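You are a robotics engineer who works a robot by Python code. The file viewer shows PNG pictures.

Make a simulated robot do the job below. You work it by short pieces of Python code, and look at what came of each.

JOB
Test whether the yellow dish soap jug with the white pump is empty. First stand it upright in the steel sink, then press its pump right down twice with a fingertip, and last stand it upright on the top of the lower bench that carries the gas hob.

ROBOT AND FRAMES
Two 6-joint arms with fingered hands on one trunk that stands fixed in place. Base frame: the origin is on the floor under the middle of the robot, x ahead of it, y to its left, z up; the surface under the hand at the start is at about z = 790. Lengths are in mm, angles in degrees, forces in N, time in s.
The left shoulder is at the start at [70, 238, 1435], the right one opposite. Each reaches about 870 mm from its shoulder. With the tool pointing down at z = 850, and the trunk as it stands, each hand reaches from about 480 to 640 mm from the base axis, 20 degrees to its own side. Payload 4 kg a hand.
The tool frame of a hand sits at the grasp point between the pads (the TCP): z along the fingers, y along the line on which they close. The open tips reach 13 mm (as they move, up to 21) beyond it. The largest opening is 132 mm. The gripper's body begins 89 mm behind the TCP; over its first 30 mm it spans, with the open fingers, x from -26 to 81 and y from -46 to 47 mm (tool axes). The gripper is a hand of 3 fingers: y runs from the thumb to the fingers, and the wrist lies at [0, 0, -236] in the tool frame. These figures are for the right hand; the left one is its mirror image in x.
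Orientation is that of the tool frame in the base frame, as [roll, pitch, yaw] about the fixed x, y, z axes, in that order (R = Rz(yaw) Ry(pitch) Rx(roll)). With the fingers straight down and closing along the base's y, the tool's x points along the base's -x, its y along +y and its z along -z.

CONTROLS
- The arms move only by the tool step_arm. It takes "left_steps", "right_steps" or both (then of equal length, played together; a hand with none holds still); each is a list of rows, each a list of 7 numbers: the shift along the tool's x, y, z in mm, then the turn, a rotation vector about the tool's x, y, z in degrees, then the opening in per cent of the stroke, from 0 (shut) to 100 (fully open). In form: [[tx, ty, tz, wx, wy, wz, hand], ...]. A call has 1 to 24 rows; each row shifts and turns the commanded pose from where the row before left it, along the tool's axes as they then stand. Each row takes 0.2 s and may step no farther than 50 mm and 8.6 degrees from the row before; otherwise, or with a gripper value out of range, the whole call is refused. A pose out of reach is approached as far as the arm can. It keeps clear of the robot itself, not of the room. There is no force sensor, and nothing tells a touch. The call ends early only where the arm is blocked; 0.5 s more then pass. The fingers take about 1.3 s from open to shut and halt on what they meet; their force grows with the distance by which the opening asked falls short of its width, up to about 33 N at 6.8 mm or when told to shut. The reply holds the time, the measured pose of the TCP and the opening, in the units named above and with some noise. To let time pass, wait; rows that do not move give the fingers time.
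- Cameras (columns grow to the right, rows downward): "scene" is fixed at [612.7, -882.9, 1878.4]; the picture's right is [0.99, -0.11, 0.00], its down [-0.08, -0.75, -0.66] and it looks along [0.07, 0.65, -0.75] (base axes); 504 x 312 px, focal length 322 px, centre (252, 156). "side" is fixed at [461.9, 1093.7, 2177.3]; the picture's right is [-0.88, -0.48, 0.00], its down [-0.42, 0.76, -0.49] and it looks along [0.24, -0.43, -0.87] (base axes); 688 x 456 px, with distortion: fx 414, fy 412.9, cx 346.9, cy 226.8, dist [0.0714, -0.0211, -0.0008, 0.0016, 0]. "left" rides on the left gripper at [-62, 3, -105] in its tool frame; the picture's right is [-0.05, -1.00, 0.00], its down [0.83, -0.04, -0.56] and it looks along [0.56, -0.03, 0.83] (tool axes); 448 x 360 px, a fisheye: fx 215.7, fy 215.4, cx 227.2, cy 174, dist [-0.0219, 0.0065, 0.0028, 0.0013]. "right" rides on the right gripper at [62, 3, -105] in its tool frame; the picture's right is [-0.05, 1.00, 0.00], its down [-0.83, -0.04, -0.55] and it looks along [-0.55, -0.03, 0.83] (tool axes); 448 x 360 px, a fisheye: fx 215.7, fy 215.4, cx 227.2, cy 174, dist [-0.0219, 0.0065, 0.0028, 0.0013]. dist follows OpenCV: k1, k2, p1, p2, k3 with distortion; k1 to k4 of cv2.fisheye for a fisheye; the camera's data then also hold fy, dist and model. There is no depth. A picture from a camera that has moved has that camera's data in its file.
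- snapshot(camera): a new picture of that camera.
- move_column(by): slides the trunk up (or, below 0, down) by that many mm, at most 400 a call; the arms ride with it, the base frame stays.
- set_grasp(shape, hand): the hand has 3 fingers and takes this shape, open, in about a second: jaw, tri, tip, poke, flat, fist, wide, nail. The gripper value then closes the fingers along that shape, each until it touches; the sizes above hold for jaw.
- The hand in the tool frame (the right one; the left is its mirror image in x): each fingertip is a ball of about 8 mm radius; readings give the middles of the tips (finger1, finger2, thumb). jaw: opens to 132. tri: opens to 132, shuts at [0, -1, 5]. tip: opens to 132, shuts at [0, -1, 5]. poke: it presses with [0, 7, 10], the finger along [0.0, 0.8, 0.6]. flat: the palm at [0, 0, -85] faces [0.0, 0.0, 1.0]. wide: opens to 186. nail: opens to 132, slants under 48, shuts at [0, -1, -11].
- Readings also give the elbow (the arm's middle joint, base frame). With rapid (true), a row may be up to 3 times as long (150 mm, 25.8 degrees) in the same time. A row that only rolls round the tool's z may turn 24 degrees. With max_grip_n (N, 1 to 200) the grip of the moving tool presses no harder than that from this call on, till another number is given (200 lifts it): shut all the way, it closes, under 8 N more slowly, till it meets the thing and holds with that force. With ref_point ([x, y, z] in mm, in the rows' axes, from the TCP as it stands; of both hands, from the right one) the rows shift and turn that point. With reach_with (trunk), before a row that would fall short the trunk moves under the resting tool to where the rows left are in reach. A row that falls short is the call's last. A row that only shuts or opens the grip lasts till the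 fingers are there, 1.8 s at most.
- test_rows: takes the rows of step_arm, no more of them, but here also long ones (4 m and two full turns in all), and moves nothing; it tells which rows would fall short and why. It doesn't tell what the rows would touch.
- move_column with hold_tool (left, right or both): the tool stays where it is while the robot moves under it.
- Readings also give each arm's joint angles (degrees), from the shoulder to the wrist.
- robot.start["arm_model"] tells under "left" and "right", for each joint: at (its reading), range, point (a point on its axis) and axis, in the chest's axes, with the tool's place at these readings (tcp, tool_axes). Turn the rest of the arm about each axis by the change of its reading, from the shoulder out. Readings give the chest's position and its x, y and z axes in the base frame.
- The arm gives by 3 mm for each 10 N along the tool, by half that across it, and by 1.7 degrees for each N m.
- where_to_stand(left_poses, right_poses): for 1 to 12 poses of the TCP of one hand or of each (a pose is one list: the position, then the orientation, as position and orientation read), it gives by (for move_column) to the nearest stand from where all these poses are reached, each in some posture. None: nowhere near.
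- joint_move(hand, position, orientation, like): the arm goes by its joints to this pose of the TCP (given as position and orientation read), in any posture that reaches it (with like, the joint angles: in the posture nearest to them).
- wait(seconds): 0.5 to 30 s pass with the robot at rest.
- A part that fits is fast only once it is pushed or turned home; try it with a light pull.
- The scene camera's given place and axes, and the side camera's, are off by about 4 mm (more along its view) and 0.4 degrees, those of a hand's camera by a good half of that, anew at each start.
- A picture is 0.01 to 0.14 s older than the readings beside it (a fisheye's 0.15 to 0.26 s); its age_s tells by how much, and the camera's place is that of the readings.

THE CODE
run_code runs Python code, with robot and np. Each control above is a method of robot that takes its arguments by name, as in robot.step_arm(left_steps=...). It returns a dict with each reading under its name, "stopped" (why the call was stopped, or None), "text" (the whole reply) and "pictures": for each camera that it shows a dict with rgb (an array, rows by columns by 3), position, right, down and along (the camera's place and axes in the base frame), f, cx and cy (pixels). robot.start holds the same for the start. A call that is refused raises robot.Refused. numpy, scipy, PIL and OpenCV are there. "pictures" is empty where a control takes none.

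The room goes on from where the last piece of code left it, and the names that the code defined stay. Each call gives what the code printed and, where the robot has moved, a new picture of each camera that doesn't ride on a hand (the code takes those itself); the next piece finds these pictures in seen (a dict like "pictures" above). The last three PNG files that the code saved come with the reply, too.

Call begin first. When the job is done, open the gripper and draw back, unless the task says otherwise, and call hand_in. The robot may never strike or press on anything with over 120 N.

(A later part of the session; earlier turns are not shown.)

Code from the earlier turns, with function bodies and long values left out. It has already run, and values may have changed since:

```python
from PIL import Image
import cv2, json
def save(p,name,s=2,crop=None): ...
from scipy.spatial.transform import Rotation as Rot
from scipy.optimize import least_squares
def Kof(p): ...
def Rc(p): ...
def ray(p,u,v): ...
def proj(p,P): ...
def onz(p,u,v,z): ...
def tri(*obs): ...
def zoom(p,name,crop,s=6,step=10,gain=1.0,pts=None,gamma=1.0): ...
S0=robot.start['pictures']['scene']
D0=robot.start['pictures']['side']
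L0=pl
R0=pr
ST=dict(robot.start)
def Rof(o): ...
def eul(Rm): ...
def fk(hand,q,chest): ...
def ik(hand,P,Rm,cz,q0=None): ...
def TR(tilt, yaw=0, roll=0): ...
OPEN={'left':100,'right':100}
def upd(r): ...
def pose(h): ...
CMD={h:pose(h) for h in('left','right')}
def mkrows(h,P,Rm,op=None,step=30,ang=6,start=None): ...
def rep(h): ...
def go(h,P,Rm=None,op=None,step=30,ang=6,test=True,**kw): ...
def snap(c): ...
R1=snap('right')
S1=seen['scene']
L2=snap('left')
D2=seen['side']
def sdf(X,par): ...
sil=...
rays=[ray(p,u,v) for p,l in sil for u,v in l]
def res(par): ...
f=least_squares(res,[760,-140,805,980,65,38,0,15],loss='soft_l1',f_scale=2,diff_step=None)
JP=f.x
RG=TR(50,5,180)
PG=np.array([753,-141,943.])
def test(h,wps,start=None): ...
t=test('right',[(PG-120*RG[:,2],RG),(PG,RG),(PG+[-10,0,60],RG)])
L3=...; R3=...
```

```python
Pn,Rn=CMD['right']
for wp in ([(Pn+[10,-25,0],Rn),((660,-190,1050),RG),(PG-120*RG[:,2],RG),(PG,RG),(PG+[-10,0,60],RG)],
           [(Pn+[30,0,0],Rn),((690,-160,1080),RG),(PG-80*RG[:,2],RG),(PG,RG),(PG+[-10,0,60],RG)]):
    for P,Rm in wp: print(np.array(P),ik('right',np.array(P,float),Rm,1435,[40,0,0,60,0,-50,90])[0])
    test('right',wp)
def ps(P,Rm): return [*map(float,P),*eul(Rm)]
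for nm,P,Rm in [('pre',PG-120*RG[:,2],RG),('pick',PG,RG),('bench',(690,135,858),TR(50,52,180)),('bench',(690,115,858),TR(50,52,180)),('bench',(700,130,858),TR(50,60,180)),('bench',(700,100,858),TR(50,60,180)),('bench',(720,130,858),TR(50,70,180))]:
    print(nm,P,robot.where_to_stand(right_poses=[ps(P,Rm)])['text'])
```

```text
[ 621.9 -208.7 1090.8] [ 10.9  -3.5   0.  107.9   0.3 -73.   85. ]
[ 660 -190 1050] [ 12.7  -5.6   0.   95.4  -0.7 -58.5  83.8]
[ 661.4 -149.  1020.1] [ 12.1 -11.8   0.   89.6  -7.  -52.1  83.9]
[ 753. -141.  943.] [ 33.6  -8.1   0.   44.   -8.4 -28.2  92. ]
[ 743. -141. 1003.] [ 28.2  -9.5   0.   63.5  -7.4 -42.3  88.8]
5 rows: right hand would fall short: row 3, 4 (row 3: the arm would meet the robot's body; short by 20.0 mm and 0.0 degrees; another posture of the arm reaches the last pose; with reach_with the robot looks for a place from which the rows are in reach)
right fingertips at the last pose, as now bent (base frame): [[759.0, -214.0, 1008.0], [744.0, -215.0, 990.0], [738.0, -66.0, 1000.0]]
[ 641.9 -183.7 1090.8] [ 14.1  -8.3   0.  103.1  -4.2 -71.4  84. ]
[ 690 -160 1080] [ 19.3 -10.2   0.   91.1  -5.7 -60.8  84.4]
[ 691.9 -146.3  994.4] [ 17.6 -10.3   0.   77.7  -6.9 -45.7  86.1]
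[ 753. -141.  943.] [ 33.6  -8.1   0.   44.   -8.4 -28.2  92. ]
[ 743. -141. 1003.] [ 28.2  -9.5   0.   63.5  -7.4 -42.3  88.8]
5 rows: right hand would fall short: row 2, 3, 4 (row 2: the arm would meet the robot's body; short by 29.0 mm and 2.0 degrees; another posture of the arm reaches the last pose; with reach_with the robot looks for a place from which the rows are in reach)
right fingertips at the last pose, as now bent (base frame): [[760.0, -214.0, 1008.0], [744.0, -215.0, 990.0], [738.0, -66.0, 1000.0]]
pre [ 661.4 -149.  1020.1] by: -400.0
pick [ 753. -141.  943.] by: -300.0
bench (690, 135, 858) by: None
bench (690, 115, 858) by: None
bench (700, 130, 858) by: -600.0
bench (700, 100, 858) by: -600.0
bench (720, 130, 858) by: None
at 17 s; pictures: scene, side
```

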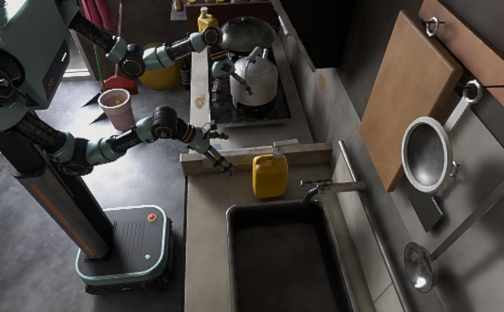

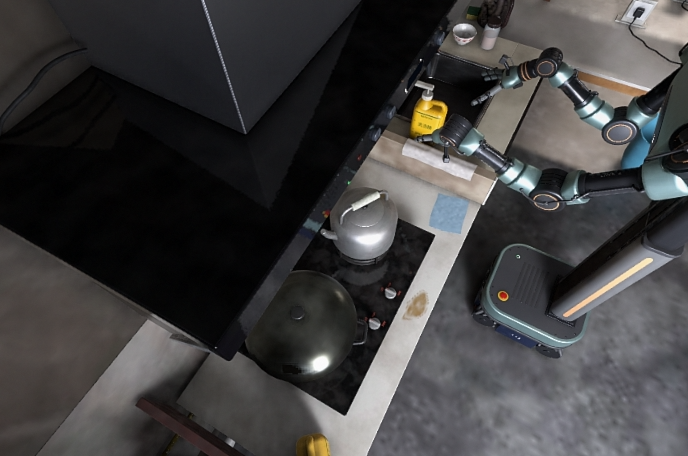

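```python
go('right',(650,-230,1100),TR(48,5,180))
q0=np.array(ST['right_joint angles']); chest=np.array(ST['chest position'])
import time
def path_q(qs):
    st=CMD['right']; rows=[]
    for q in qs:
        P,Rm,_=fk('right',q,chest); U,_,V=np.linalg.svd(Rm); Rm=U@V
        rr,st=mkrows('right',P,Rm,step=4000,ang=179,start=st); rows+=rr
    return robot.test_rows(right_steps=rows)['text']
t0=time.time()
for q1 in (15,25,35,45,55,65,75):
    qs=[np.array([(q1+q0[0])/2,0,0,70,0,-60,90.]),np.array([q1,0,0,60,0,-60,90.])]+[np.array([q1,-a,0,60,0,-60,90.]) for a in range(4,24,2)]
    print(q1,path_q(qs).split('\n')[0][:200])
print(time.time()-t0)
```

```text
right t 18.0 pos [ 648.9 -230.2 1099.7] ori [-179.7, -48.0, 5.1] open 131.9 err [-1.1 -0.2 -0.3] [0.2 0.  0.3] q [14.6, 2.0, 0.0, 104.3, 6.1, -70.9, 85.6] chest 1434.7
15 right hand would fall short: row 6, 7, 8, 9, 10, 11, 12 (row 6: the arm would meet the robot's body; short by 4.0 mm and 0.0 degrees; no clear posture reaches the last pose from here; with reach_with 
25 right hand would fall short: row 7, 8, 9, 10, 11, 12 (row 7: the arm would meet the robot's body; short by 10.0 mm and 1.0 degrees; the last pose is in reach with the trunk moved by -700.0 mm; with re
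35 right hand would fall short: row 9, 10, 11, 12 (row 9: the arm would meet the robot's body; short by 22.0 mm and 2.0 degrees; the last pose is in reach with the trunk moved by -400.0 mm; with reach_wi
45 right hand would fall short: row 10, 11, 12 (row 10: the arm would meet the robot's body; short by 11.0 mm and 1.0 degrees; the last pose is in reach with the trunk moved by -250.0 mm; with reach_with
55 right hand would fall short: row 11, 12 (row 11: the arm would meet the robot's body; short by 9.0 mm and 1.0 degrees; the last pose is in reach with the trunk moved by -150.0 mm; with reach_with the 
65 right hand would fall short: row 12 (row 12: the arm would meet the robot's body; short by 10.0 mm and 1.0 degrees; the last pose is in reach with the trunk moved by -50.0 mm; with reach_with the robo
75 every row is in reach
2.6086435317993164
at 18 s; pictures: scene, side
```

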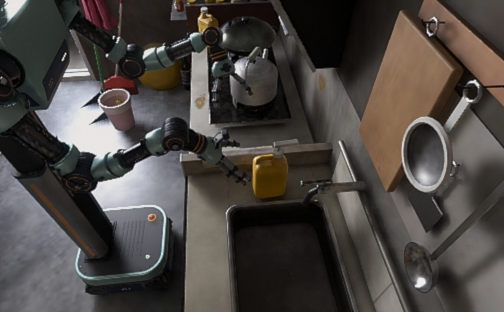

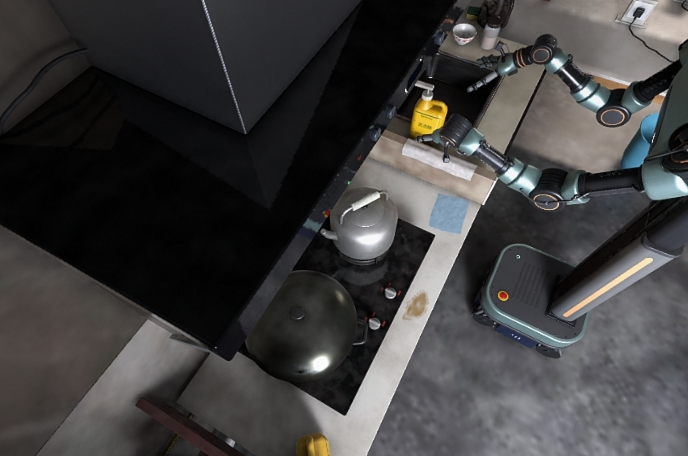

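```python
def lim(q1): return np.interp(q1,[9,15,25,35,45,55,65,75,90],[-9.5,-9.6,-11,-14,-17,-19.2,-21,-22.5,-23])
for q1 in (55,65,70,75,80):
    for q4 in (15,25,35):
        q=np.array([q1,lim(q1)+.6,0,q4,0,-50,90]); print(q1,q4,fk('right',q,np.array([5.9,0.8,0]))[2][[3,5]].ravel())
for P,Rm,cz in [((725,130,858),TR(50,58,180),1090),((730,125,858),TR(50,55,180),1090),((720,120,858),TR(50,58,180),1120),((720,110,858),TR(50,58,180),1150),((735,130,858),TR(50,56,180),1030)]:
    q,e,pts=ik('right',np.array(P,float),Rm,cz,[60,-20,0,30,20,-50,40]); print(P,cz,q,round(e,1),lim(q[0]).round(1),'elbow',pts[3],'wrist',pts[5])
    dz=1435-cz; P=np.array(P,float)+[0,0,dz]
    test('right',[((760,-230,P[2]),TR(50,5,180)),((790,-120,P[2]),TR(50,20,180)),((770,30,P[2]),TR(50,45,180)),(P,Rm)])
```

```text
55 15 [ 336.9 -134.6 -148.1  610.3  -35.  -273.6]
55 25 [ 336.9 -134.6 -148.1  630.   -39.4 -222.2]
55 35 [ 336.9 -134.6 -148.1  640.7  -46.8 -168.5]
65 15 [ 355.7 -125.1  -98.1  643.7  -16.2 -172.9]
65 25 [ 355.7 -125.1  -98.1  654.3  -21.1 -118.9]
65 35 [ 355.7 -125.1  -98.1  655.8  -29.1  -64.2]
70 15 [ 361.8 -121.2  -72.4  653.9   -8.5 -121.2]
70 25 [ 361.8 -121.2  -72.4  659.8  -13.5  -66.5]
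70 35 [ 361.8 -121.2  -72.4  656.6  -21.8  -12. ]
75 15 [ 365.6 -117.3  -46.3  659.4   -0.8  -69.1]
75 25 [ 365.6 -117.3  -46.3  660.5   -6.   -14.2]
75 35 [ 365.6 -117.3  -46.3  652.7  -14.5   39.8]
80 15 [ 368.2 -116.4  -20.3  662.5    0.9  -17.4]
80 25 [ 368.2 -116.4  -20.3  658.9   -4.3   37.5]
80 35 [ 368.2 -116.4  -20.3  646.4  -12.9   90.6]
(725, 130, 858) 1090 [ 55.4 -22.8   0.   49.1  20.6 -69.   45.9] 0.0 -19.3 elbow [ 331.1 -112.5  948.5] wrist [ 629.   -23.6 1009.9]
6 rows: right hand would fall short: row 6 (row 6: the arm would meet the robot's body; short by 55.0 mm and 6.0 degrees; the last pose is in reach with the trunk moved by -200.0 mm; with reach_with the robot looks for a place from which the rows are in reach)
right fingertips at the last pose, as now bent (base frame): [[792.0, 101.0, 1208.0], [784.0, 87.0, 1190.0], [661.0, 172.0, 1200.0]]
(730, 125, 858) 1090 [ 54.7 -23.    0.   50.3  18.5 -68.   48.5] 0.5 -19.1 elbow [ 329.  -111.6  945.6] wrist [ 626.7  -23.9 1009.8]
6 rows: right hand would fall short: row 6 (row 6: the arm would meet the robot's body; short by 54.0 mm and 5.0 degrees; the last pose is in reach with the trunk moved by -200.0 mm; with reach_with the robot looks for a place from which the rows are in reach)
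right fingertips at the last pose, as now bent (base frame): [[795.0, 92.0, 1208.0], [786.0, 79.0, 1190.0], [668.0, 170.0, 1200.0]]
(720, 120, 858) 1120 [ 51.5 -22.    0.   50.9  21.1 -67.9  43.5] 0.0 -18.4 elbow [ 322.3 -116.8  960.1] wrist [ 624.   -33.6 1009.9]
5 rows: right hand would fall short: row 5 (row 5: the arm would meet the robot's body; short by 51.0 mm and 6.0 degrees; the last pose is in reach with the trunk moved by -250.0 mm; with reach_with the robot looks for a place from which the rows are in reach)
right fingertips at the last pose, as now bent (base frame): [[787.0, 91.0, 1178.0], [779.0, 77.0, 1160.0], [656.0, 162.0, 1170.0]]
(720, 110, 858) 1150 [ 49.6 -20.6   0.   49.3  22.9 -65.3  40.7] 0.0 -18.0 elbow [ 318.9 -124.   980. ] wrist [ 624.   -43.6 1009.9]
5 rows: right hand would fall short: row 5 (row 5: the arm would meet the robot's body; short by 40.0 mm and 5.0 degrees; the last pose is in reach with the trunk moved by -250.0 mm; with reach_with the robot looks for a place from which the rows are in reach)
right fingertips at the last pose, as now bent (base frame): [[787.0, 80.0, 1148.0], [779.0, 67.0, 1130.0], [656.0, 152.0, 1140.0]]
(735, 130, 858) 1030 [ 61.8 -23.    0.   48.4  19.8 -72.3  51.4] 0.9 -20.4 elbow [ 345.  -111.6  918.8] wrist [ 634.8  -21.1 1009.8]
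6 rows: right hand would fall short: row 6 (row 6: the arm would meet the robot's body; short by 43.0 mm and 5.0 degrees; the last pose is in reach with the trunk moved by -150.0 mm; with reach_with the robot looks for a place from which the rows are in reach)
right fingertips at the last pose, as now bent (base frame): [[801.0, 98.0, 1268.0], [792.0, 85.0, 1250.0], [672.0, 174.0, 1260.0]]
at 18 s; pictures: scene, side
```

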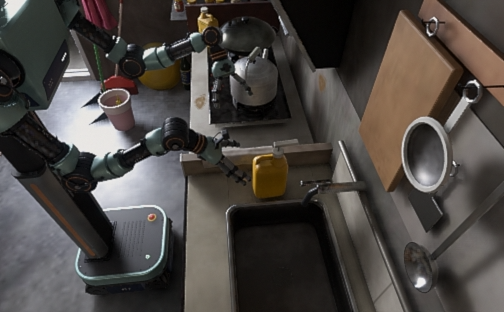

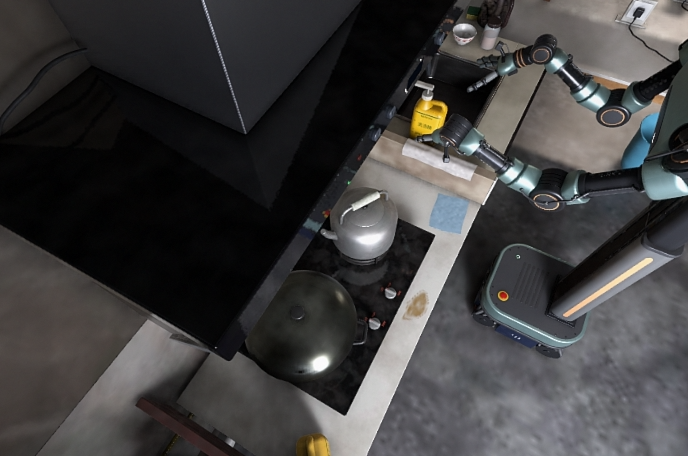

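```python
for W,yaw,dzs in [((656,-24),60,-50),((654,-22),65,-30),((655,-16),60,-20),((652,-30),65,-60)]:
    Rm=TR(50,yaw,180); w=np.array([W[0],W[1],1435+dzs]); P=w+236*Rm[:,2]
    q,e,pts=ik('right',P,Rm,1435,[60,-20,0,30,20,-50,40]); print(P,q,round(e,1),lim(q[0]).round(1))
    wp=[]
    for ww,yy in [((640,-230),5),((652,-120),30),((654,-70),50)]:
        Rr=TR(50,yy,180); wp.append((np.array([*ww,w[2]])+236*Rr[:,2],Rr))
    test('right',wp+[(P,Rm),(P-100*Rm[:,2],Rm)])
```

```text
[ 746.4  132.6 1233.3] [ 66.5 -20.9   0.   34.7  26.3 -65.8  43.7] 0.0 -21.2
7 rows: every row is in reach
right fingertips at the last pose, as now bent (base frame): [[776.0, 39.0, 1303.0], [768.0, 26.0, 1284.0], [643.0, 106.0, 1294.0]]
[ 730.4  141.8 1253.3] [ 67.3 -21.3   0.   36.8  28.4 -70.9  41.3] 0.0 -21.3
7 rows: every row is in reach
right fingertips at the last pose, as now bent (base frame): [[768.0, 51.0, 1323.0], [762.0, 37.0, 1304.0], [629.0, 106.0, 1314.0]]
[ 745.4  140.6 1263.3] [ 69.4 -21.7   0.   34.6  25.7 -67.6  46.2] 0.0 -21.7
7 rows: every row is in reach
right fingertips at the last pose, as now bent (base frame): [[775.0, 47.0, 1333.0], [767.0, 34.0, 1314.0], [642.0, 114.0, 1324.0]]
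[ 728.4  133.8 1223.3] [ 63.5 -20.7   0.   38.6  28.4 -70.   39.2] 0.0 -20.7
7 rows: every row is in reach
right fingertips at the last pose, as now bent (base frame): [[766.0, 43.0, 1293.0], [760.0, 29.0, 1274.0], [627.0, 98.0, 1284.0]]
at 18 s; pictures: scene, side
```

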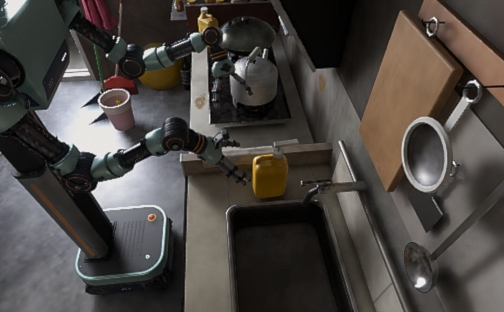

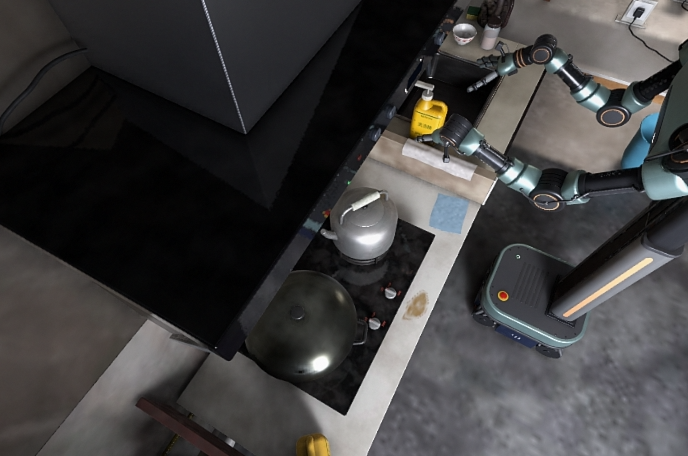

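```python
def to_tool_plane(p,P,Rm,u,v,x=0):
    o,d=ray(p,u,v); o=Rm.T@(o-P); d=Rm.T@d; return o+d*(x-o[0])/d[0]
P0=np.array(robot.start['right_position']); Rs=Rof(robot.start['right_orientation'])
print('thumb inner',[to_tool_plane(R0,P0,Rs,u,v) for u,v in [(124,165),(120,190),(120,212),(125,238),(135,265),(149,298),(157,318)]])
print('thumb outer',[to_tool_plane(R0,P0,Rs,u,v) for u,v in [(100,160),(85,178),(72,218),(78,260),(87,305)]])
print('finger inner',[to_tool_plane(R0,P0,Rs,u,v,12) for u,v in [(336,137),(346,155),(347,170),(350,195),(339,230),(326,260),(314,295)]])
R3=snap('right'); L3=snap('left')
zoom(R3,'a.png',(0,0,448,360),2.5,20,gamma=.8,pts=[PG,[783.6,-137.7,1032]]); zoom(L3,'b.png',(0,0,448,360),2.5,20,pts=[PG])
```

```text
thumb inner [array([  0. , -64.2,   0.2]), array([  0. , -55.5, -25.5]), array([  0. , -48.3, -42. ]), array([  0. , -39.9, -56.9]), array([  0. , -31.7, -68.9]), array([  0. , -23.7, -80.8]), array([  0. , -20. , -87.2])]
thumb outer [array([  0. , -89.1,   9.8]), array([  0. , -88.8, -12.4]), array([  0. , -75.7, -47.6]), array([  0. , -57.8, -70.5]), array([  0. , -45.3, -87.7])]
finger inner [array([12. , 64.2,  0.9]), array([ 12. ,  59.8, -20.6]), array([ 12. ,  53.4, -34. ]), array([ 12. ,  46.4, -50.7]), array([ 12. ,  34.8, -66.5]), array([ 12. ,  27. , -76.4]), array([ 12. ,  21.1, -86. ])]
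at 18 s; pictures: a.png, b.png
```

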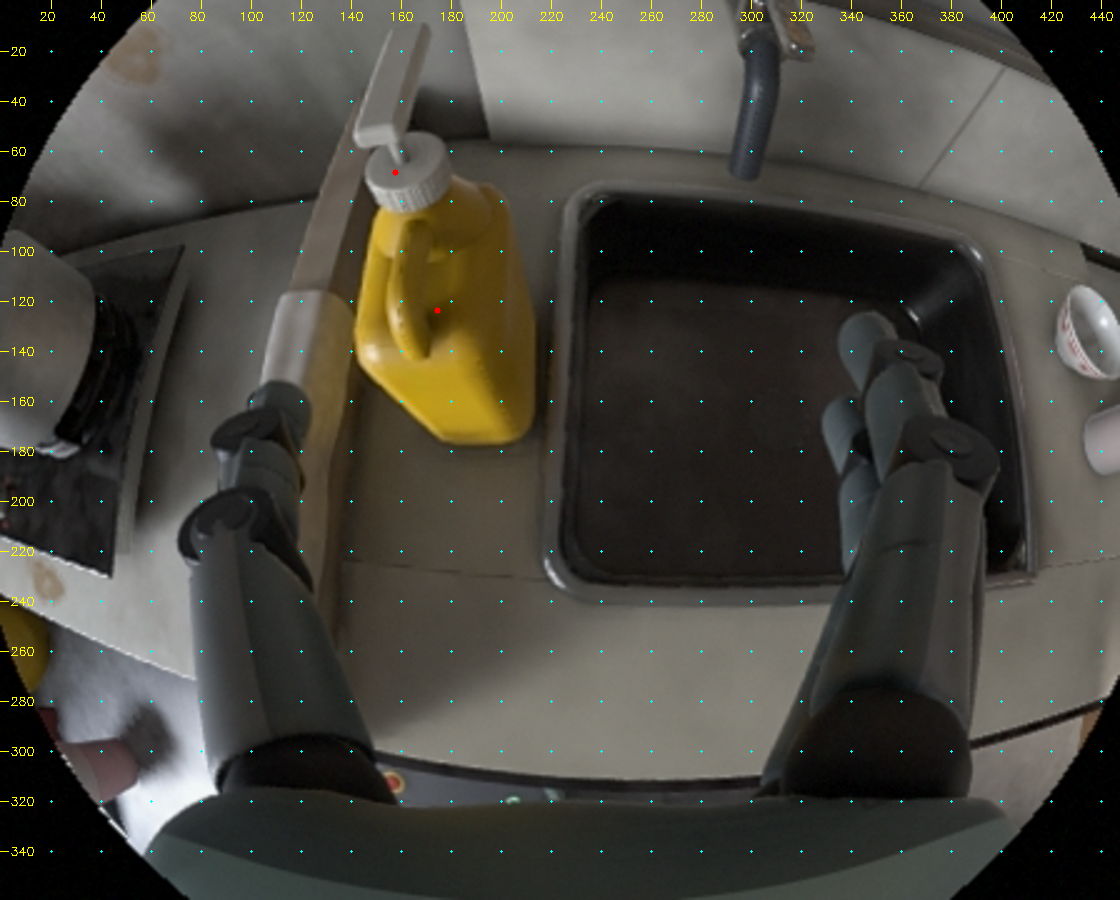

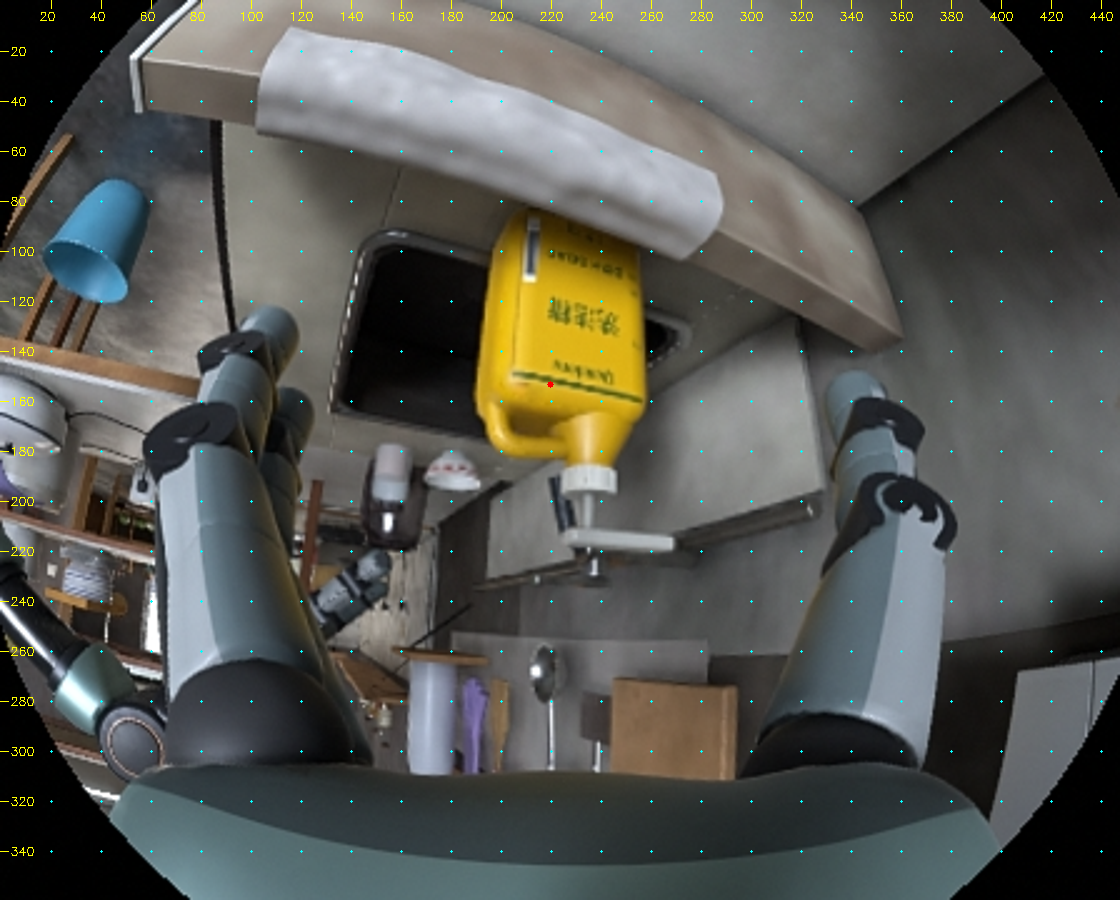

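```python
def grip(h,op,n=1,**kw):
    r=upd(robot.step_arm(**{h+'_steps':[[0,0,0,0,0,0,op]]*n},**kw)); OPEN[h]=op
    print(h,'opening',ST[h+'_opening'],ST[h+'_fingertips']); return r
def grid_tool(p,h,name,s=3,x=0,gamma=.8):
    P,Rm=pose(h); im=(np.clip(p['rgb']/255.,0,1)**gamma*255).astype(np.uint8)
    im=cv2.resize(im,None,fx=s,fy=s,interpolation=cv2.INTER_CUBIC)
    for y in (-60,-40,-20,0,20,40,60):
        pts=np.array([[x,y,z] for z in np.linspace(-85,15,21)])@Rm.T+P; uv=((proj(p,pts)+.5)*s).astype(np.int32); cv2.polylines(im,[uv],False,(255,0,0) if abs(y)==40 else (255,255,0),1)
    for z in (-80,-60,-40,-20,0):
        pts=np.array([[x,y,z] for y in np.linspace(-70,70,21)])@Rm.T+P; uv=((proj(p,pts)+.5)*s).astype(np.int32); cv2.polylines(im,[uv],False,(0,255,255),1); cv2.putText(im,str(z),tuple(map(int,uv[10])),0,.5,(0,255,255),1)
    Image.fromarray(im).save(name)
grip('right',62); upd(robot.wait(seconds=.5))
Ra=snap('right'); grid_tool(Ra,'right','a.png')
grip('right',100)
```

```text
right opening 81.0 [[12.2, 47.6, 4.4], [-12.2, 49.2, 4.3], [-0.4, -50.1, 3.4]]
right opening 131.8 [[12.5, 73.8, 4.3], [-11.9, 73.9, 4.4], [0.2, -75.4, 4.1]]
at 21 s; pictures: scene, side, a.png
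```

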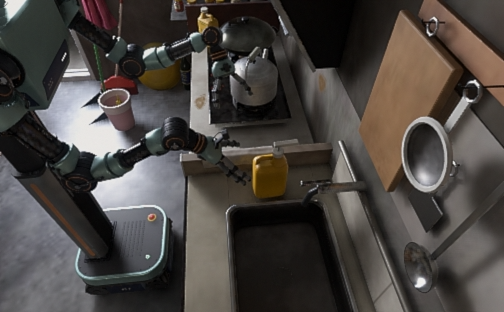

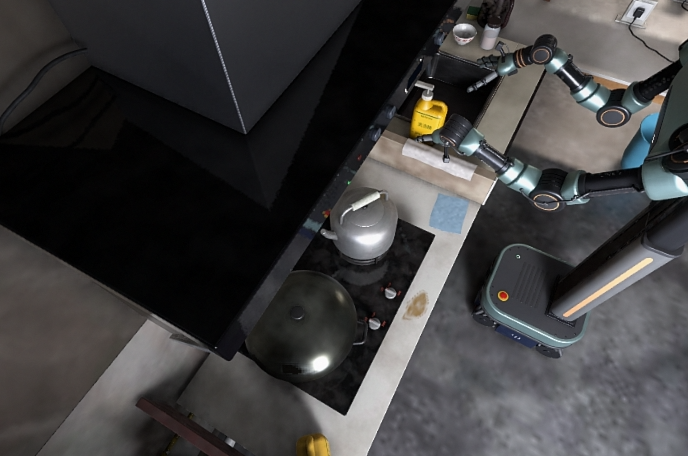

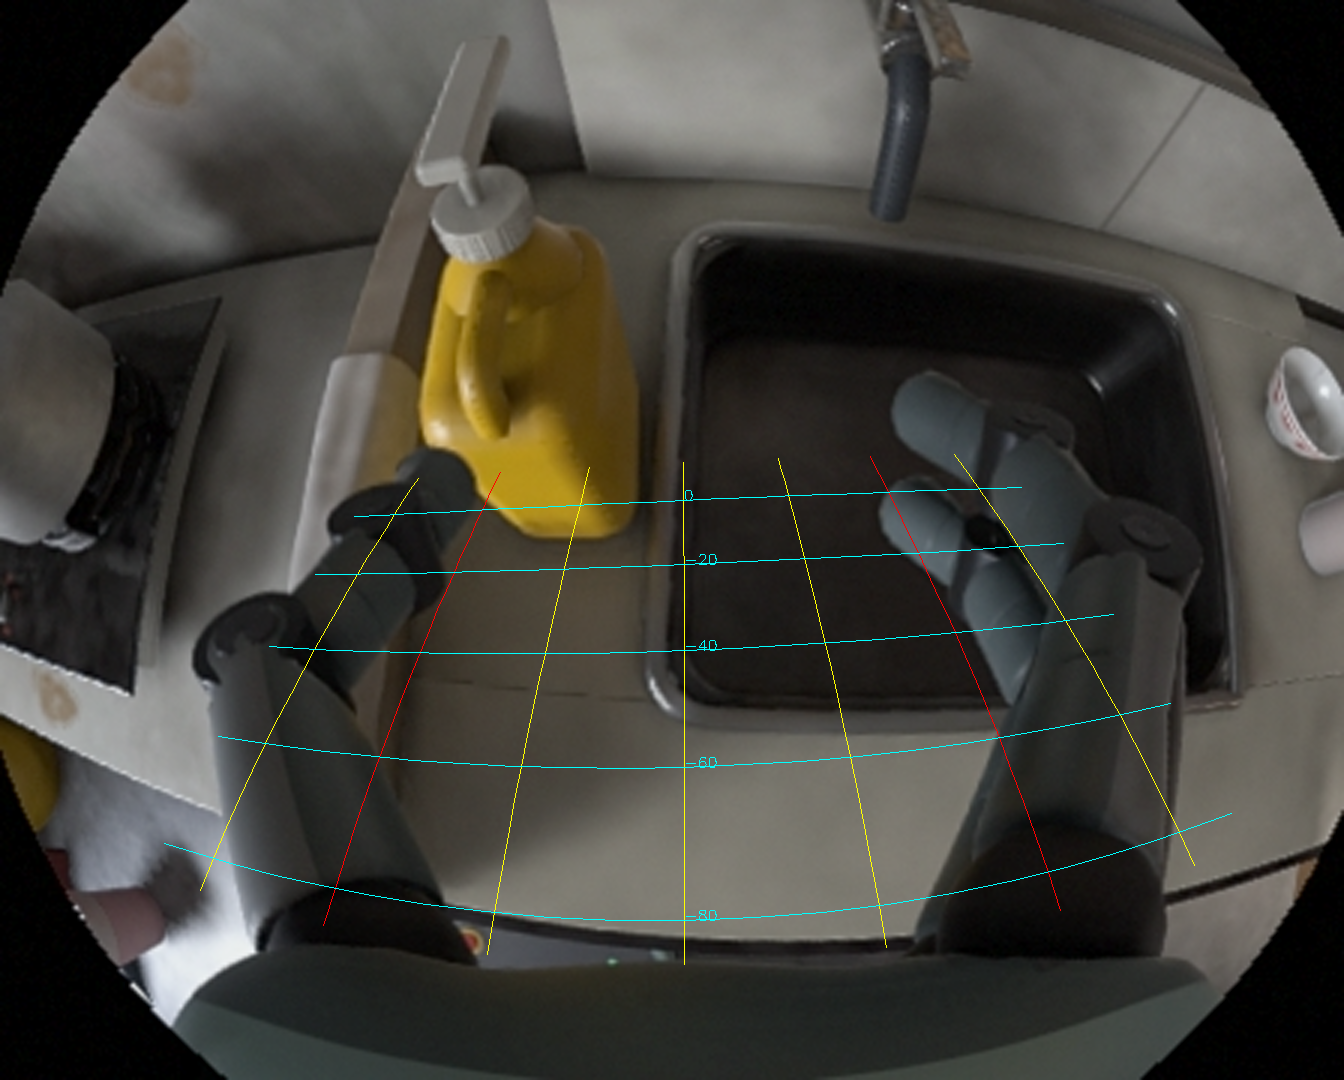

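```python
PL=np.array([600,170,1030.]); RL=TR(50,-55,180)
for cz in (1435,1250,1100,1050):
    q,e,pts=ik('left',PL,RL,cz,ST['left_joint angles']); print(cz,q,round(e,1),pts[3],pts[5])
    q,e,pts=ik('right',*CMD['right'],cz,ST['right_joint angles']); print('  R',q,round(e,1),pts[3],pts[5])
for s in (130,100,60,0):
    q,e,pts=ik('right',PG-s*RG[:,2],RG,1100,ST['right_joint angles']); print('  pre',s,q,lim(q[0]),pts[3],pts[5])
t=test('left',[(PL,RL)])
if 'every row' in t:
    go('left',PL,RL)
    r=upd(robot.move_column(by=-335,hold_tool='both')); print(r['text'])
    rep('left'); rep('right')
```

```text
1435 [  15.1   12.6    0.    87.1   53.7  -73.6 -147.1] 0.0 [ 181.9  308.5 1141.9] [ 496.1  318.4 1181.9]
  R [ 15.    1.7   0.  103.2   5.5 -70.5  85.8] 0.0 [ 183.2 -246.6 1134.3] [ 474.9 -245.3 1258.1]
1250 [  27.9   17.     0.   104.    55.9  -93.  -124.9] 0.0 [241.1 332.3 994.3] [ 496.1  318.4 1181.9]
  R [ 35.4   2.1   0.  112.1   5.8 -99.7  88.1] 0.0 [ 281.  -248.6 1007.5] [ 474.9 -245.3 1258.1]
1100 [  48.1   16.8    0.   103.5   59.5 -108.  -111.8] 0.0 [319.5 331.3 919.1] [ 496.1  318.4 1181.9]
  R [  58.3    2.     0.   105.5    6.5 -115.    89.1] 4.5 [ 359.1 -248.2  958.7] [ 474.6 -246.2 1253.7]
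1050 [  56.    15.9    0.   100.5   60.1 -112.4 -108.9] 0.0 [343.4 326.1 904.3] [ 496.1  318.4 1181.9]
  R [  64.9    2.4    0.   101.6    7.5 -115.    89.5] 16.7 [ 373.4 -250.5  942.8] [ 475.1 -249.1 1242.9]
  pre 130 [  45.4  -17.     0.   109.3  -13.6 -104.6   82. ] -17.087800655415414 [ 310.3 -143.1  907.6] [ 473.3 -165.4 1178.5]
  pre 100 [ 44.7 -15.8   0.  104.6 -12.1 -99.4  83.4] -16.923492990031466 [ 309.5 -149.6  903.6] [ 496.2 -163.4 1159.2]
  pre 60 [ 44.7 -14.3   0.   97.6 -10.4 -92.5  85.1] -16.898393959075015 [ 310.7 -157.8  901.6] [ 526.8 -160.8 1133.5]
  pre 0 [ 46.2 -12.3   0.   85.2  -8.5 -81.8  87.3] -17.272136279933346 [ 318.  -168.7  906.6] [ 572.5 -156.8 1094.9]
1 rows: every row is in reach
left fingertips at the last pose, as now bent (base frame): [[536.0, 131.0, 1019.0], [545.0, 118.0, 1037.0], [662.0, 211.0, 1029.0]]
left t 23.1 pos [ 599.1  169.9 1033. ] ori [179.8, -50.2, -55.1] open 131.9 err [-0.9 -0.1  3. ] [-0.2 -0.  -0.3] q [14.8, 13.2, 0.0, 88.6, 54.3, -74.1, -146.5] chest 1435.1
clock: 27.9
left_position: [597.6, 170.2, 1033.8]
left_orientation: [179.8, -50.2, -55.1]
left_opening: 131.9
left_shape: jaw
left_fingertips: [[-12.3, 73.8, 5.5], [12.2, 73.4, 5.7], [-0.4, -75.1, 3.3]]
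left_joint angles: [41.3, 18.0, 0.0, 105.9, 59.7, -103.7, -114.5]
left_elbow: [292.0, 340.0, 936.9]
right_position: [649.5, -228.8, 1098.9]
right_orientation: [-179.9, -48.0, 5.2]
right_opening: 131.8
right_shape: jaw
right_fingertips: [[12.5, 73.8, 4.3], [-11.9, 73.9, 4.4], [0.2, -75.4, 4.1]]
right_joint angles: [51.2, 2.0, 0.0, 109.7, 6.6, -112.7, 89.0]
right_elbow: [336.4, -247.8, 971.1]
right hand out of reach, approached as far as the arm can: row 1
trunk travel left (down, up): [-592.0, 348.0]
chest position: [3.1, 0.8, 1148.5]
chest axes: [[1.0, 0.0, -0.0032], [0.0, 1.0, -0.0003], [0.0032, 0.0003, 1.0]]
left t 27.9 pos [ 597.6  170.2 1033.8] ori [179.8, -50.2, -55.1] open 131.9 err [-2.4  0.2  3.8] [-0.2 -0.  -0.3] q [41.3, 18.0, 0.0, 105.9, 59.7, -103.7, -114.5] chest 1148.5
right t 27.9 pos [ 649.5 -228.8 1098.9] ori [-179.9, -48.0, 5.2] open 131.8 err [-0.5  1.2 -1.1] [0.1 0.  0.3] q [51.2, 2.0, 0.0, 109.7, 6.6, -112.7, 89.0] chest 1148.5
at 28 s; pictures: scene, side
```

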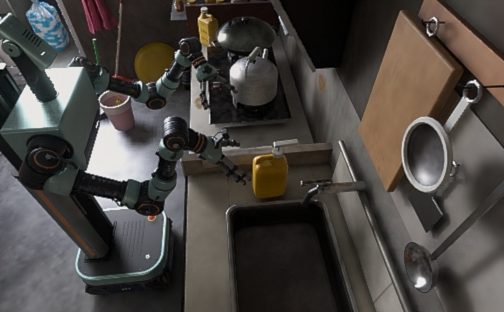

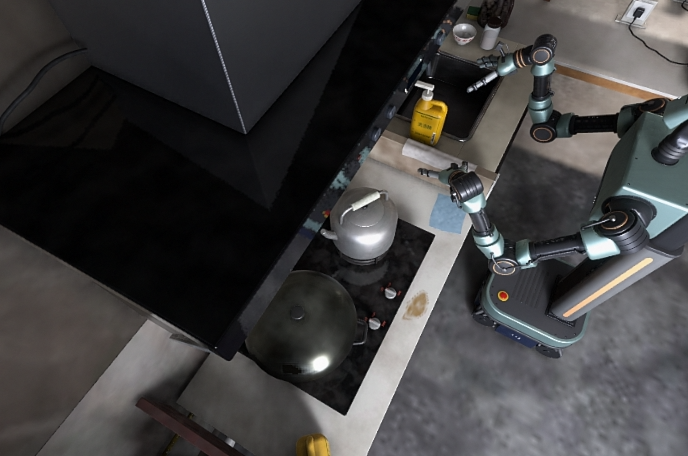

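```python
wp=[((685,-230,1060),RG),((688,-147,1055),RG),(PG-70*RG[:,2]+[0,0,12],RG),(PG,RG),(PG+[0,0,60],RG)]
t=test('right',wp)
if 'every row' in t:
    go('right',*wp[0]); go('right',*wp[1],step=20); upd(robot.wait(seconds=.5))
    R4=snap('right'); L4=snap('left')
    zoom(R4,'a.png',(100,0,350,260),4,10,gamma=.8,pts=[PG,[783.6,-137.7,1032]]); zoom(L4,'b.png',(0,0,448,360),2.5,20,pts=[PG])
```

```text
5 rows: every row is in reach
right fingertips at the last pose, as now bent (base frame): [[770.0, -213.0, 1008.0], [754.0, -215.0, 989.0], [748.0, -66.0, 999.0]]
right t 28.7 pos [ 683.1 -230.3 1060.3] ori [-179.7, -49.8, 5.1] open 131.8 err [-1.9 -0.3  0.3] [0.2 0.2 0.3] q [46.6, 2.0, 0.0, 105.1, 6.4, -101.6, 88.1] chest 1148.5
right t 30.8 pos [ 686.8 -146.6 1052.7] ori [-179.7, -49.9, 5.2] open 131.8 err [-1.2  0.4 -2.3] [0.2 0.1 0.4] q [45.7, -15.1, 0.0, 103.1, -11.0, -98.5, 83.9] chest 1148.5
at 31 s; pictures: scene, side, a.png, b.png
```

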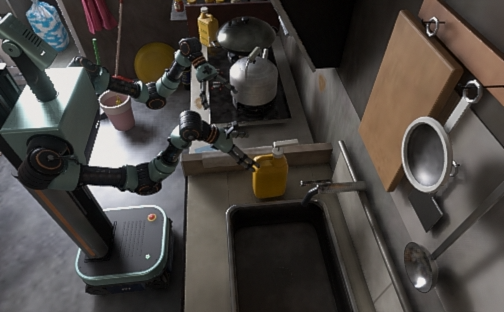

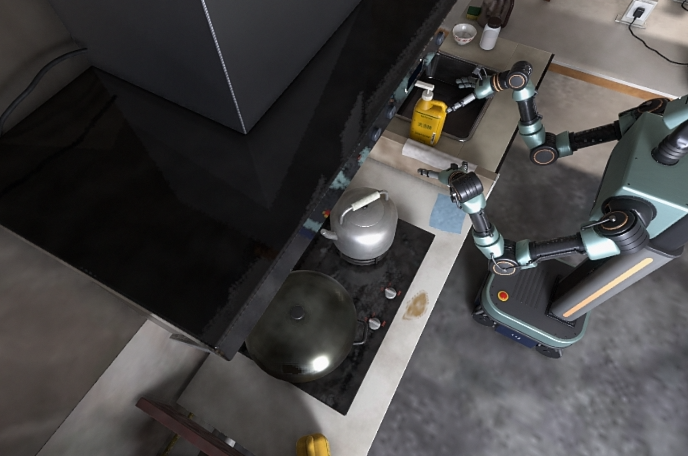

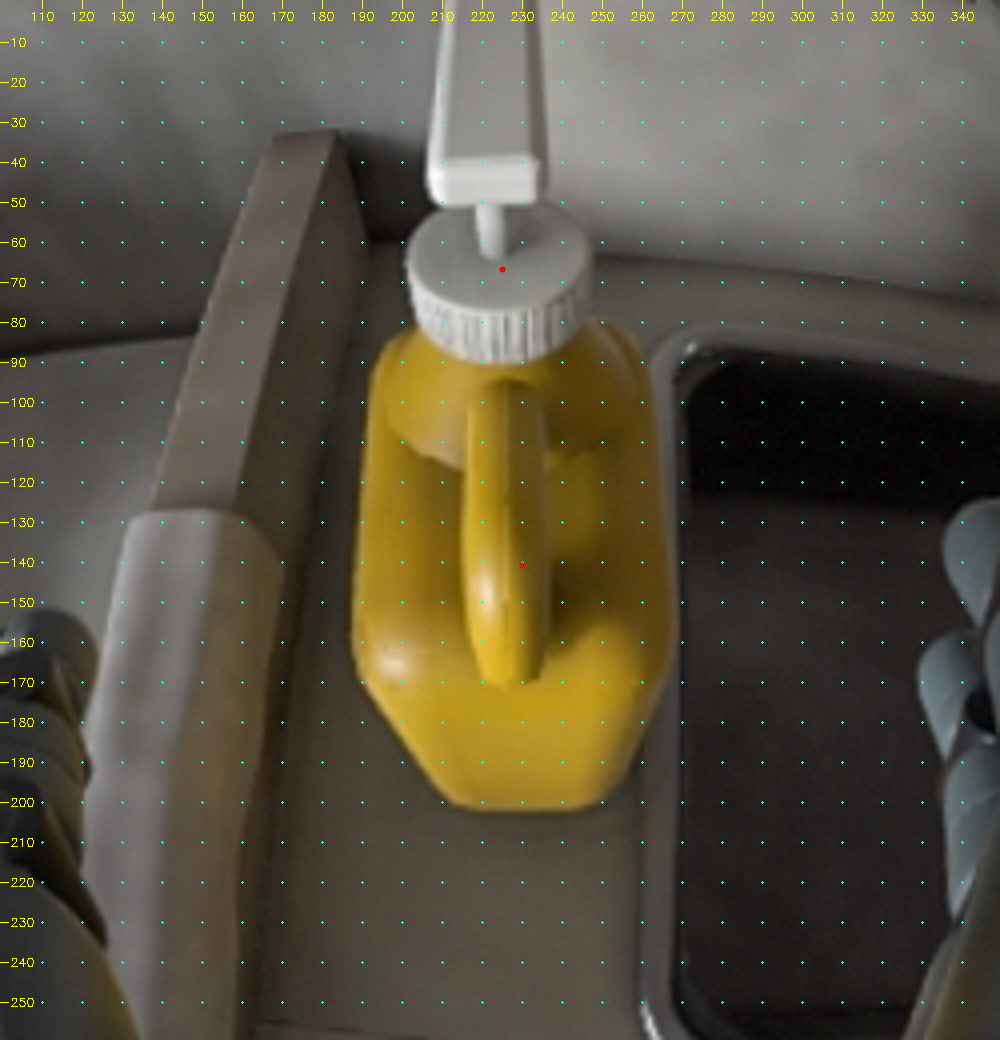

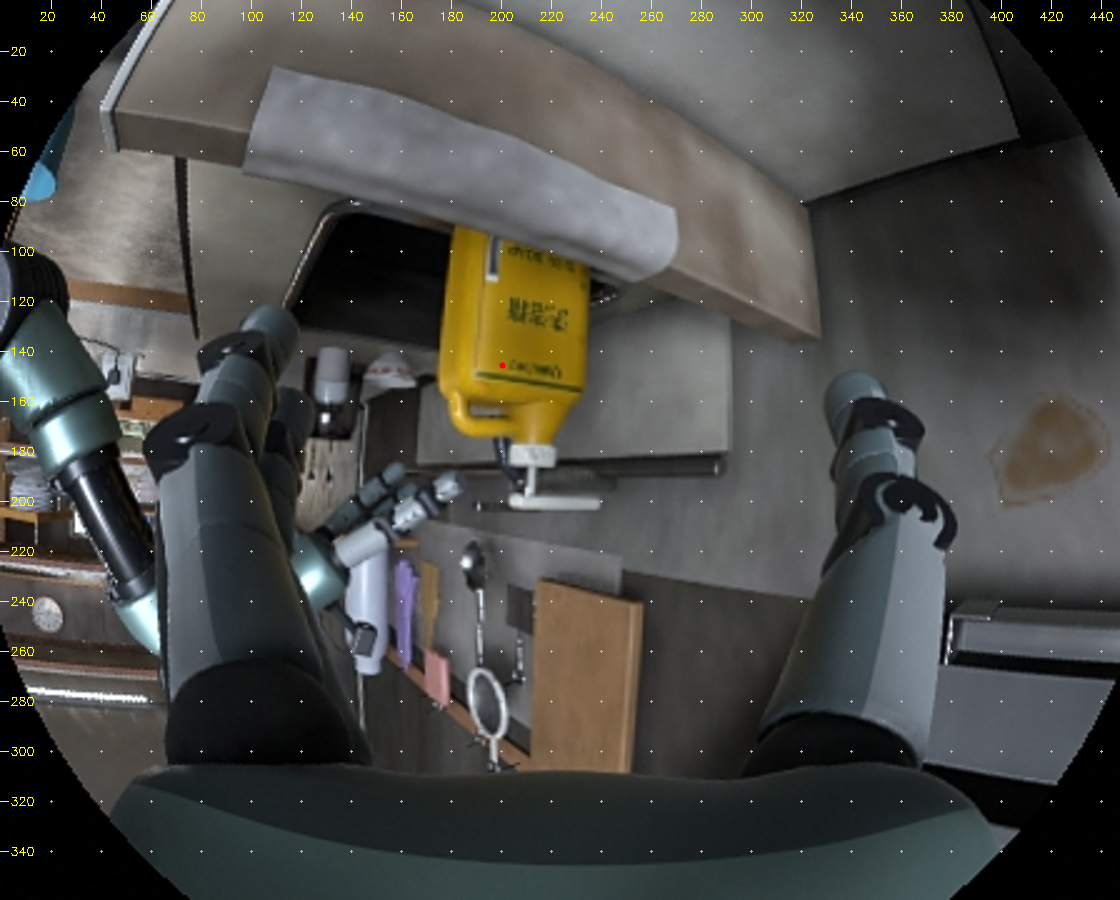

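```python
sil2=sil+[(R4,[(193,95),(190.5,120),(187.7,150),(188,165),(198,183),(211,200),(230,202.3),(247,201),(254,193),(265,170),(267.3,155),(265.5,125),(261.5,95),(198,85),(256,84)]*2),
(R3,[(142.5,135),(145,146),(160,163),(175,176),(195,177),(207,175),(213,160),(212.5,135),(207,105),(199,78),(147,105)]),
(L4,[(181.5,91),(178,120),(175.5,150),(177,158),(235.5,108),(235.3,130),(234,156)])]
rays=[ray(p,u,v) for p,l in sil2 for u,v in l]
f=least_squares(res,JP,loss='soft_l1',f_scale=1.5); print(f.x,res(f.x)); JP=f.x
print('stem base',tri((L2,232.7,196),(R0,301,191),(R4,223.5,62.5),(R3,160.5,64.5),(L4,212.5,186)))
print('head rear top',tri((L2,224,217.5),(R0,309.5,198.5),(R1,404.5,176),(R4,220.5,39),(R3,150,50),(L4,204,202.5)))
print('divider far',tri((L4,327.5,135),(L2,357.5,137),(R4,168,33.5)))
print('divider near',tri((L4,41.5,43),(L2,59,21.5),(L0,790/2.5,483/2.5)))
print('bench far corner',tri((L4,322.5,80),(L2,340,86)))
print('hob far corner',tri((L4,407,54.5),(S1,290,117),(R3,73,98)))
print('counter front at seam',tri((R4,163,255.5),(R3,134,223.5),(R0,320,51.5),(R1,388,43)))
```

```text
[ 759.6 -138.9  794.9  986.7   61.4   41.7    2.8   25.4] [ 1.3  0.6  1.7  1.8 -0.9 -0.1 -1.4 -0.1 -0.7 -3.  -4.4  1.8  1.4  0.1 -0.  -0.5 -0.7 -1.5  0.3 -1.9 -0.7  0.6  0.8  1.   4.1  1.7  0.7  0.8  0.   1.3  1.5
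  2.5  2.3  2.6  3.1  0.7  5.5  5.6  4.4 -0.2 -0.8 -2.2 -0.2 -0.2 -0.7 -1.7 -0.9 -2.3  2.1  2.1  1.1  0.2  0.2 -0.1  0.4  0.  -2.8 -2.7 -2.8 -1.1 -1.  -0.9
 -1.9  2.7  0.9  1.1  0.2  0.2 -0.1  0.4  0.  -2.8 -2.7 -2.8 -1.1 -1.  -0.9 -1.9  2.7  0.9 -5.9 -6.1 -3.  -3.1 -4.6 -0.2  4.5  1.8  2.7  4.7 -4.5 -0.2 -2.
 -3.1 -3.9  3.1  4.5  3.8]
stem base (array([ 787.5, -138.4, 1029.8]), array([7.3, 0.8, 3.9, 3.4, 0.4]))
head rear top (array([ 769.5, -140.6, 1069.8]), array([4.3, 0.5, 3.7, 5.3, 6.3, 2.5]))
divider far (array([1041. ,   10.9,  885.2]), array([5. , 6.1, 5.3]))
divider near (array([419.7,  10.6, 879.6]), array([3.3, 5.7, 2.9]))
bench far corner (array([1075.6,   -6.1,  685.2]), array([6.9, 6.9]))
hob far corner (array([930.7, 282.1, 793.9]), array([7.8, 7.8, 8.4]))
counter front at seam (array([598.4, -25. , 789.9]), array([0.7, 4. , 3.9, 1.9]))
at 31 s; pictures: none, as the robot has not moved
```

```python
PIC=dict(S0=S0,D0=D0,R0=R0,R1=R1,R3=R3,R4=R4,L0=L0,L2=L2,L4=L4)
OBS={
'stem':[('L2',232.7,196),('R0',301,191),('R1',391,169.5),('D0',427.5,93),('S0',277.7,150.5),('R4',223.5,62.5),('R3',160.5,64.5),('L4',212.5,186)],
'headrear':[('L2',224,217.5),('R0',309.5,198.5),('R1',404.5,176),('R4',220.5,39),('R3',150,50),('L4',204,202.5),('S0',274,142.5),('D0',432.5,86)],
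'headtip':[('L2',265,220),('R0',304,240),('S0',296.5,139.5),('D0',415.5,82),('R3',164,12),('L4',238,202.5)],
'sinkc':[('R0',57.5,79.5),('R1',105,38.5),('D0',505,72),('R3',413,232),('L2',130,167.5)],
'divfar':[('L4',327.5,135),('L2',357.5,137),('R4',168,33.5),('S0',329.5,142.5)],
'divnear':[('L4',41.5,43),('L2',59,21.5),('L0',316,193),('D0',495,180)],
'hobfar':[('L4',407,54.5),('S0',290,117),('R3',73,98)],
'hobnear':[('L0',205,126),('D0',434.5,235),('R3',43.5,229.5)],
'seam':[('R4',163,255.5),('R3',134,223.5),('R0',320,51.5),('R1',388,43),('S0',226.5,171)],
'spout':[('R1',285,170),('R0',188.4,197.5),('S0',304,205),('R3',296.5,69.5)],
'c1':[('L0',297.7,98.3),('D0',438,193),('S0',219,143.7)],'c2':[('L0',235.6,102),('D0',429,225)],'c3':[('L0',240.8,145.3),('D0',460.5,233)],'c4':[('L0',298,141),('D0',468,200.5)],
'drain':[('R1',221,81),('R0',163,114),('S0',280,277)],
'drainm':[('R1',217.5,92),('R0',163,125.5)],
'benchfar':[('L4',322.5,80),('L2',340,86)],
'knob':[('S0',253.5,61),('D0',364.5,207)],
'stripe1':[('L2',204,149.5),('D0',439,118),('L4',190,148)],'stripe2':[('L2',254,161),('D0',415,110.5),('L4',233,155)],
}
CAL={c:np.zeros(6) for c in 'SDRL'}
def corr(p,e):
    q=dict(p); M=Rc(p); q['position']=np.array(p['position'])+M.T@e[:3]
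    M2=Rot.from_rotvec(np.radians(e[3:])).as_matrix().T@M; q['right'],q['down'],q['along']=M2; return q
def BA(OBS,PIC):
    names=list(OBS); X0=np.array([tri(*[(PIC[k],u,v) for k,u,v in OBS[n]])[0] for n in names]); keys=[k for k in PIC if k[0] in 'RL']
    def f(x):
        e={c:x[6*i:6*i+6] for i,c in enumerate('SDRL')}; pe=x[24:24+6*len(keys)].reshape(-1,6); X=x[24+6*len(keys):].reshape(-1,3)
        P={k:corr(p,e[k[0]]+(pe[keys.index(k)] if k in keys else 0)) for k,p in PIC.items()}
        out=[]
        for n,Xi in zip(names,X):
            for k,u,v in OBS[n]: out+=list((proj(P[k],Xi)[0]-[u,v])/1.0)
        for c in 'SDRL':
            s=1 if c in 'SD' else .6; out+=list(e[c]/(s*np.array([4,4,6,.4,.4,.4])))
        out+=list((pe/np.array([.7,.7,.7,.12,.12,.12])).ravel())
        return np.array(out)
    r=least_squares(f,np.r_[np.zeros(24+6*len(keys)),X0.ravel()],loss='soft_l1')
    for i,c in enumerate('SDRL'): CAL[c]=r.x[6*i:6*i+6]; print(c,np.round(CAL[c],2).tolist())
    X=r.x[24+6*len(keys):].reshape(-1,3); j=0
    for n,Xi in zip(names,X):
        m=len(OBS[n]); print(n,Xi,np.hypot(*r.fun[j:j+2*m].reshape(-1,2).T)); j+=2*m
    return dict(zip(names,X))
LM=BA(OBS,PIC)
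def cal(p,c): return corr(p,CAL[c])
nm={id(v):k for k,v in PIC.items()}; nm[id(D2)]='D'
rays=[ray(cal(p,nm[id(p)][0]),u,v) for p,l in sil2 for u,v in l]
f=least_squares(res,JP,loss='soft_l1',f_scale=1.5); print(f.x,res(f.x)); JP=f.x
```

```text
S [0.61, 0.27, 4.89, -0.31, 0.25, -0.34]
D [-0.44, 0.05, 0.01, 0.11, -0.22, 0.17]
R [-0.12, 2.05, 1.53, 0.01, 0.01, -0.07]
L [0.7, 4.03, 2.69, 0.08, -0.02, 0.01]
stem [ 787.2 -138.6 1031.2] [1.8 1.  1.4 0.6 0.7 0.4 0.5 0.8]
headrear [ 771.1 -140.6 1070.3] [0.6 0.7 1.5 1.3 2.  0.7 0.7 1.3]
headtip [ 854.5 -132.6 1067.7] [0.4 1.  0.8 3.3 2.7 1.2]
sinkc [ 588.1 -672.8  808.5] [0.6 1.4 0.1 1.2 1.6]
divfar [1042.1    9.3  886.8] [1.  1.1 0.4 0.3]
divnear [423.1  15.1 888.8] [0.8 6.4 0.7 0.8]
hobfar [931.5 278.1 791.3] [0.8 0.6 1.2]
hobnear [533.  281.6 792.3] [0.6 0.6 0.5]
seam [598.9 -29.9 795.7] [0.3 2.1 0.8 0.4 0.8]
spout [ 851.8 -321.2  957.2] [1.7 0.2 1.3 0.4]
c1 [613.4  87.9 830.1] [4.5 8.7 8.4]
c2 [575.9 211.4 727. ] [0.1 0.1]
c3 [453.5 188.2 728. ] [0.3 0.4]
c4 [480.7  28.5 730. ] [0.1 0.1]
drain [ 778.9 -441.6  645.7] [0.5 0.1 0.9]
drainm [ 823.9 -454.9  625.6] [0.1 0.1]
benchfar [1076.1   -5.7  690.5] [1.4 1.3]
knob [ 764.7  429.1 1024. ] [0.1 0.1]
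stripe1 [ 713.3 -111.   963.3] [0.1 0.4 0.1]
stripe2 [ 813.1 -103.9  963.9] [0.9 0.3 0.8]
[ 762.7 -138.3  791.   980.2   62.1   42.     3.    23. ] [ 2.   1.4  2.4  2.5  3.  -1.9 -6.3 -4.6 -5.2 -5.2 -1.2  1.8  1.6 -1.7 -1.3 -1.8 -2.6 -3.2 -1.3 -1.4 -0.   1.2  0.7  0.9  4.5 -0.5 -1.3 -1.1 -1.5 -1.8 -0.
  1.1  1.2  1.5  2.6  1.8  1.   1.1  0.5  1.4  3.5  2.1  3.3  2.5  1.1  0.3  0.7 -0.1 -1.7 -0.5  0.5  0.2  0.4  0.3  1.4  1.6  0.5 -0.3 -2.1 -0.3 -0.8 -0.6
 -2.2  0.5 -1.3  0.5  0.2  0.4  0.3  1.4  1.6  0.5 -0.3 -2.1 -0.3 -0.8 -0.6 -2.2  0.5 -1.3 -5.1 -4.4 -1.1 -0.9 -1.5  0.5  4.   1.4  1.   1.4 -3.8 -1.2 -1.6
 -2.6  1.9 -0.8  0.5  1.1]
at 31 s; pictures: none, as the robot has not moved
```

```python
RG=TR(50,4,180); PG=np.array([755,-139.5,942.])
go('right',PG-60*RG[:,2]+[0,0,12],RG,step=15)
go('right',PG-20*RG[:,2],RG,step=12); upd(robot.wait(seconds=.5))
R5=snap('right'); L5=snap('left')
grid_tool(R5,'right','a.png',2.5); zoom(L5,'b.png',(110,80,270,230),6,10,pts=[PG])
```

```text
right t 32.7 pos [ 707.7 -144.1  989.4] ori [-179.8, -49.8, 4.2] open 131.8 err [-1.4 -1.4 -3.2] [0.1 0.2 0.4] q [39.8, -15.3, 0.0, 98.6, -11.6, -88.3, 85.0] chest 1148.5
right t 34.1 pos [ 738.1 -140.6  952.1] ori [-179.8, -49.7, 4.2] open 131.8 err [-1.6 -0.  -2.8] [0.1 0.3 0.4] q [40.0, -13.4, 0.0, 89.6, -10.0, -79.8, 86.8] chest 1148.5
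at 35 s; pictures: scene, side, a.png, b.png
```

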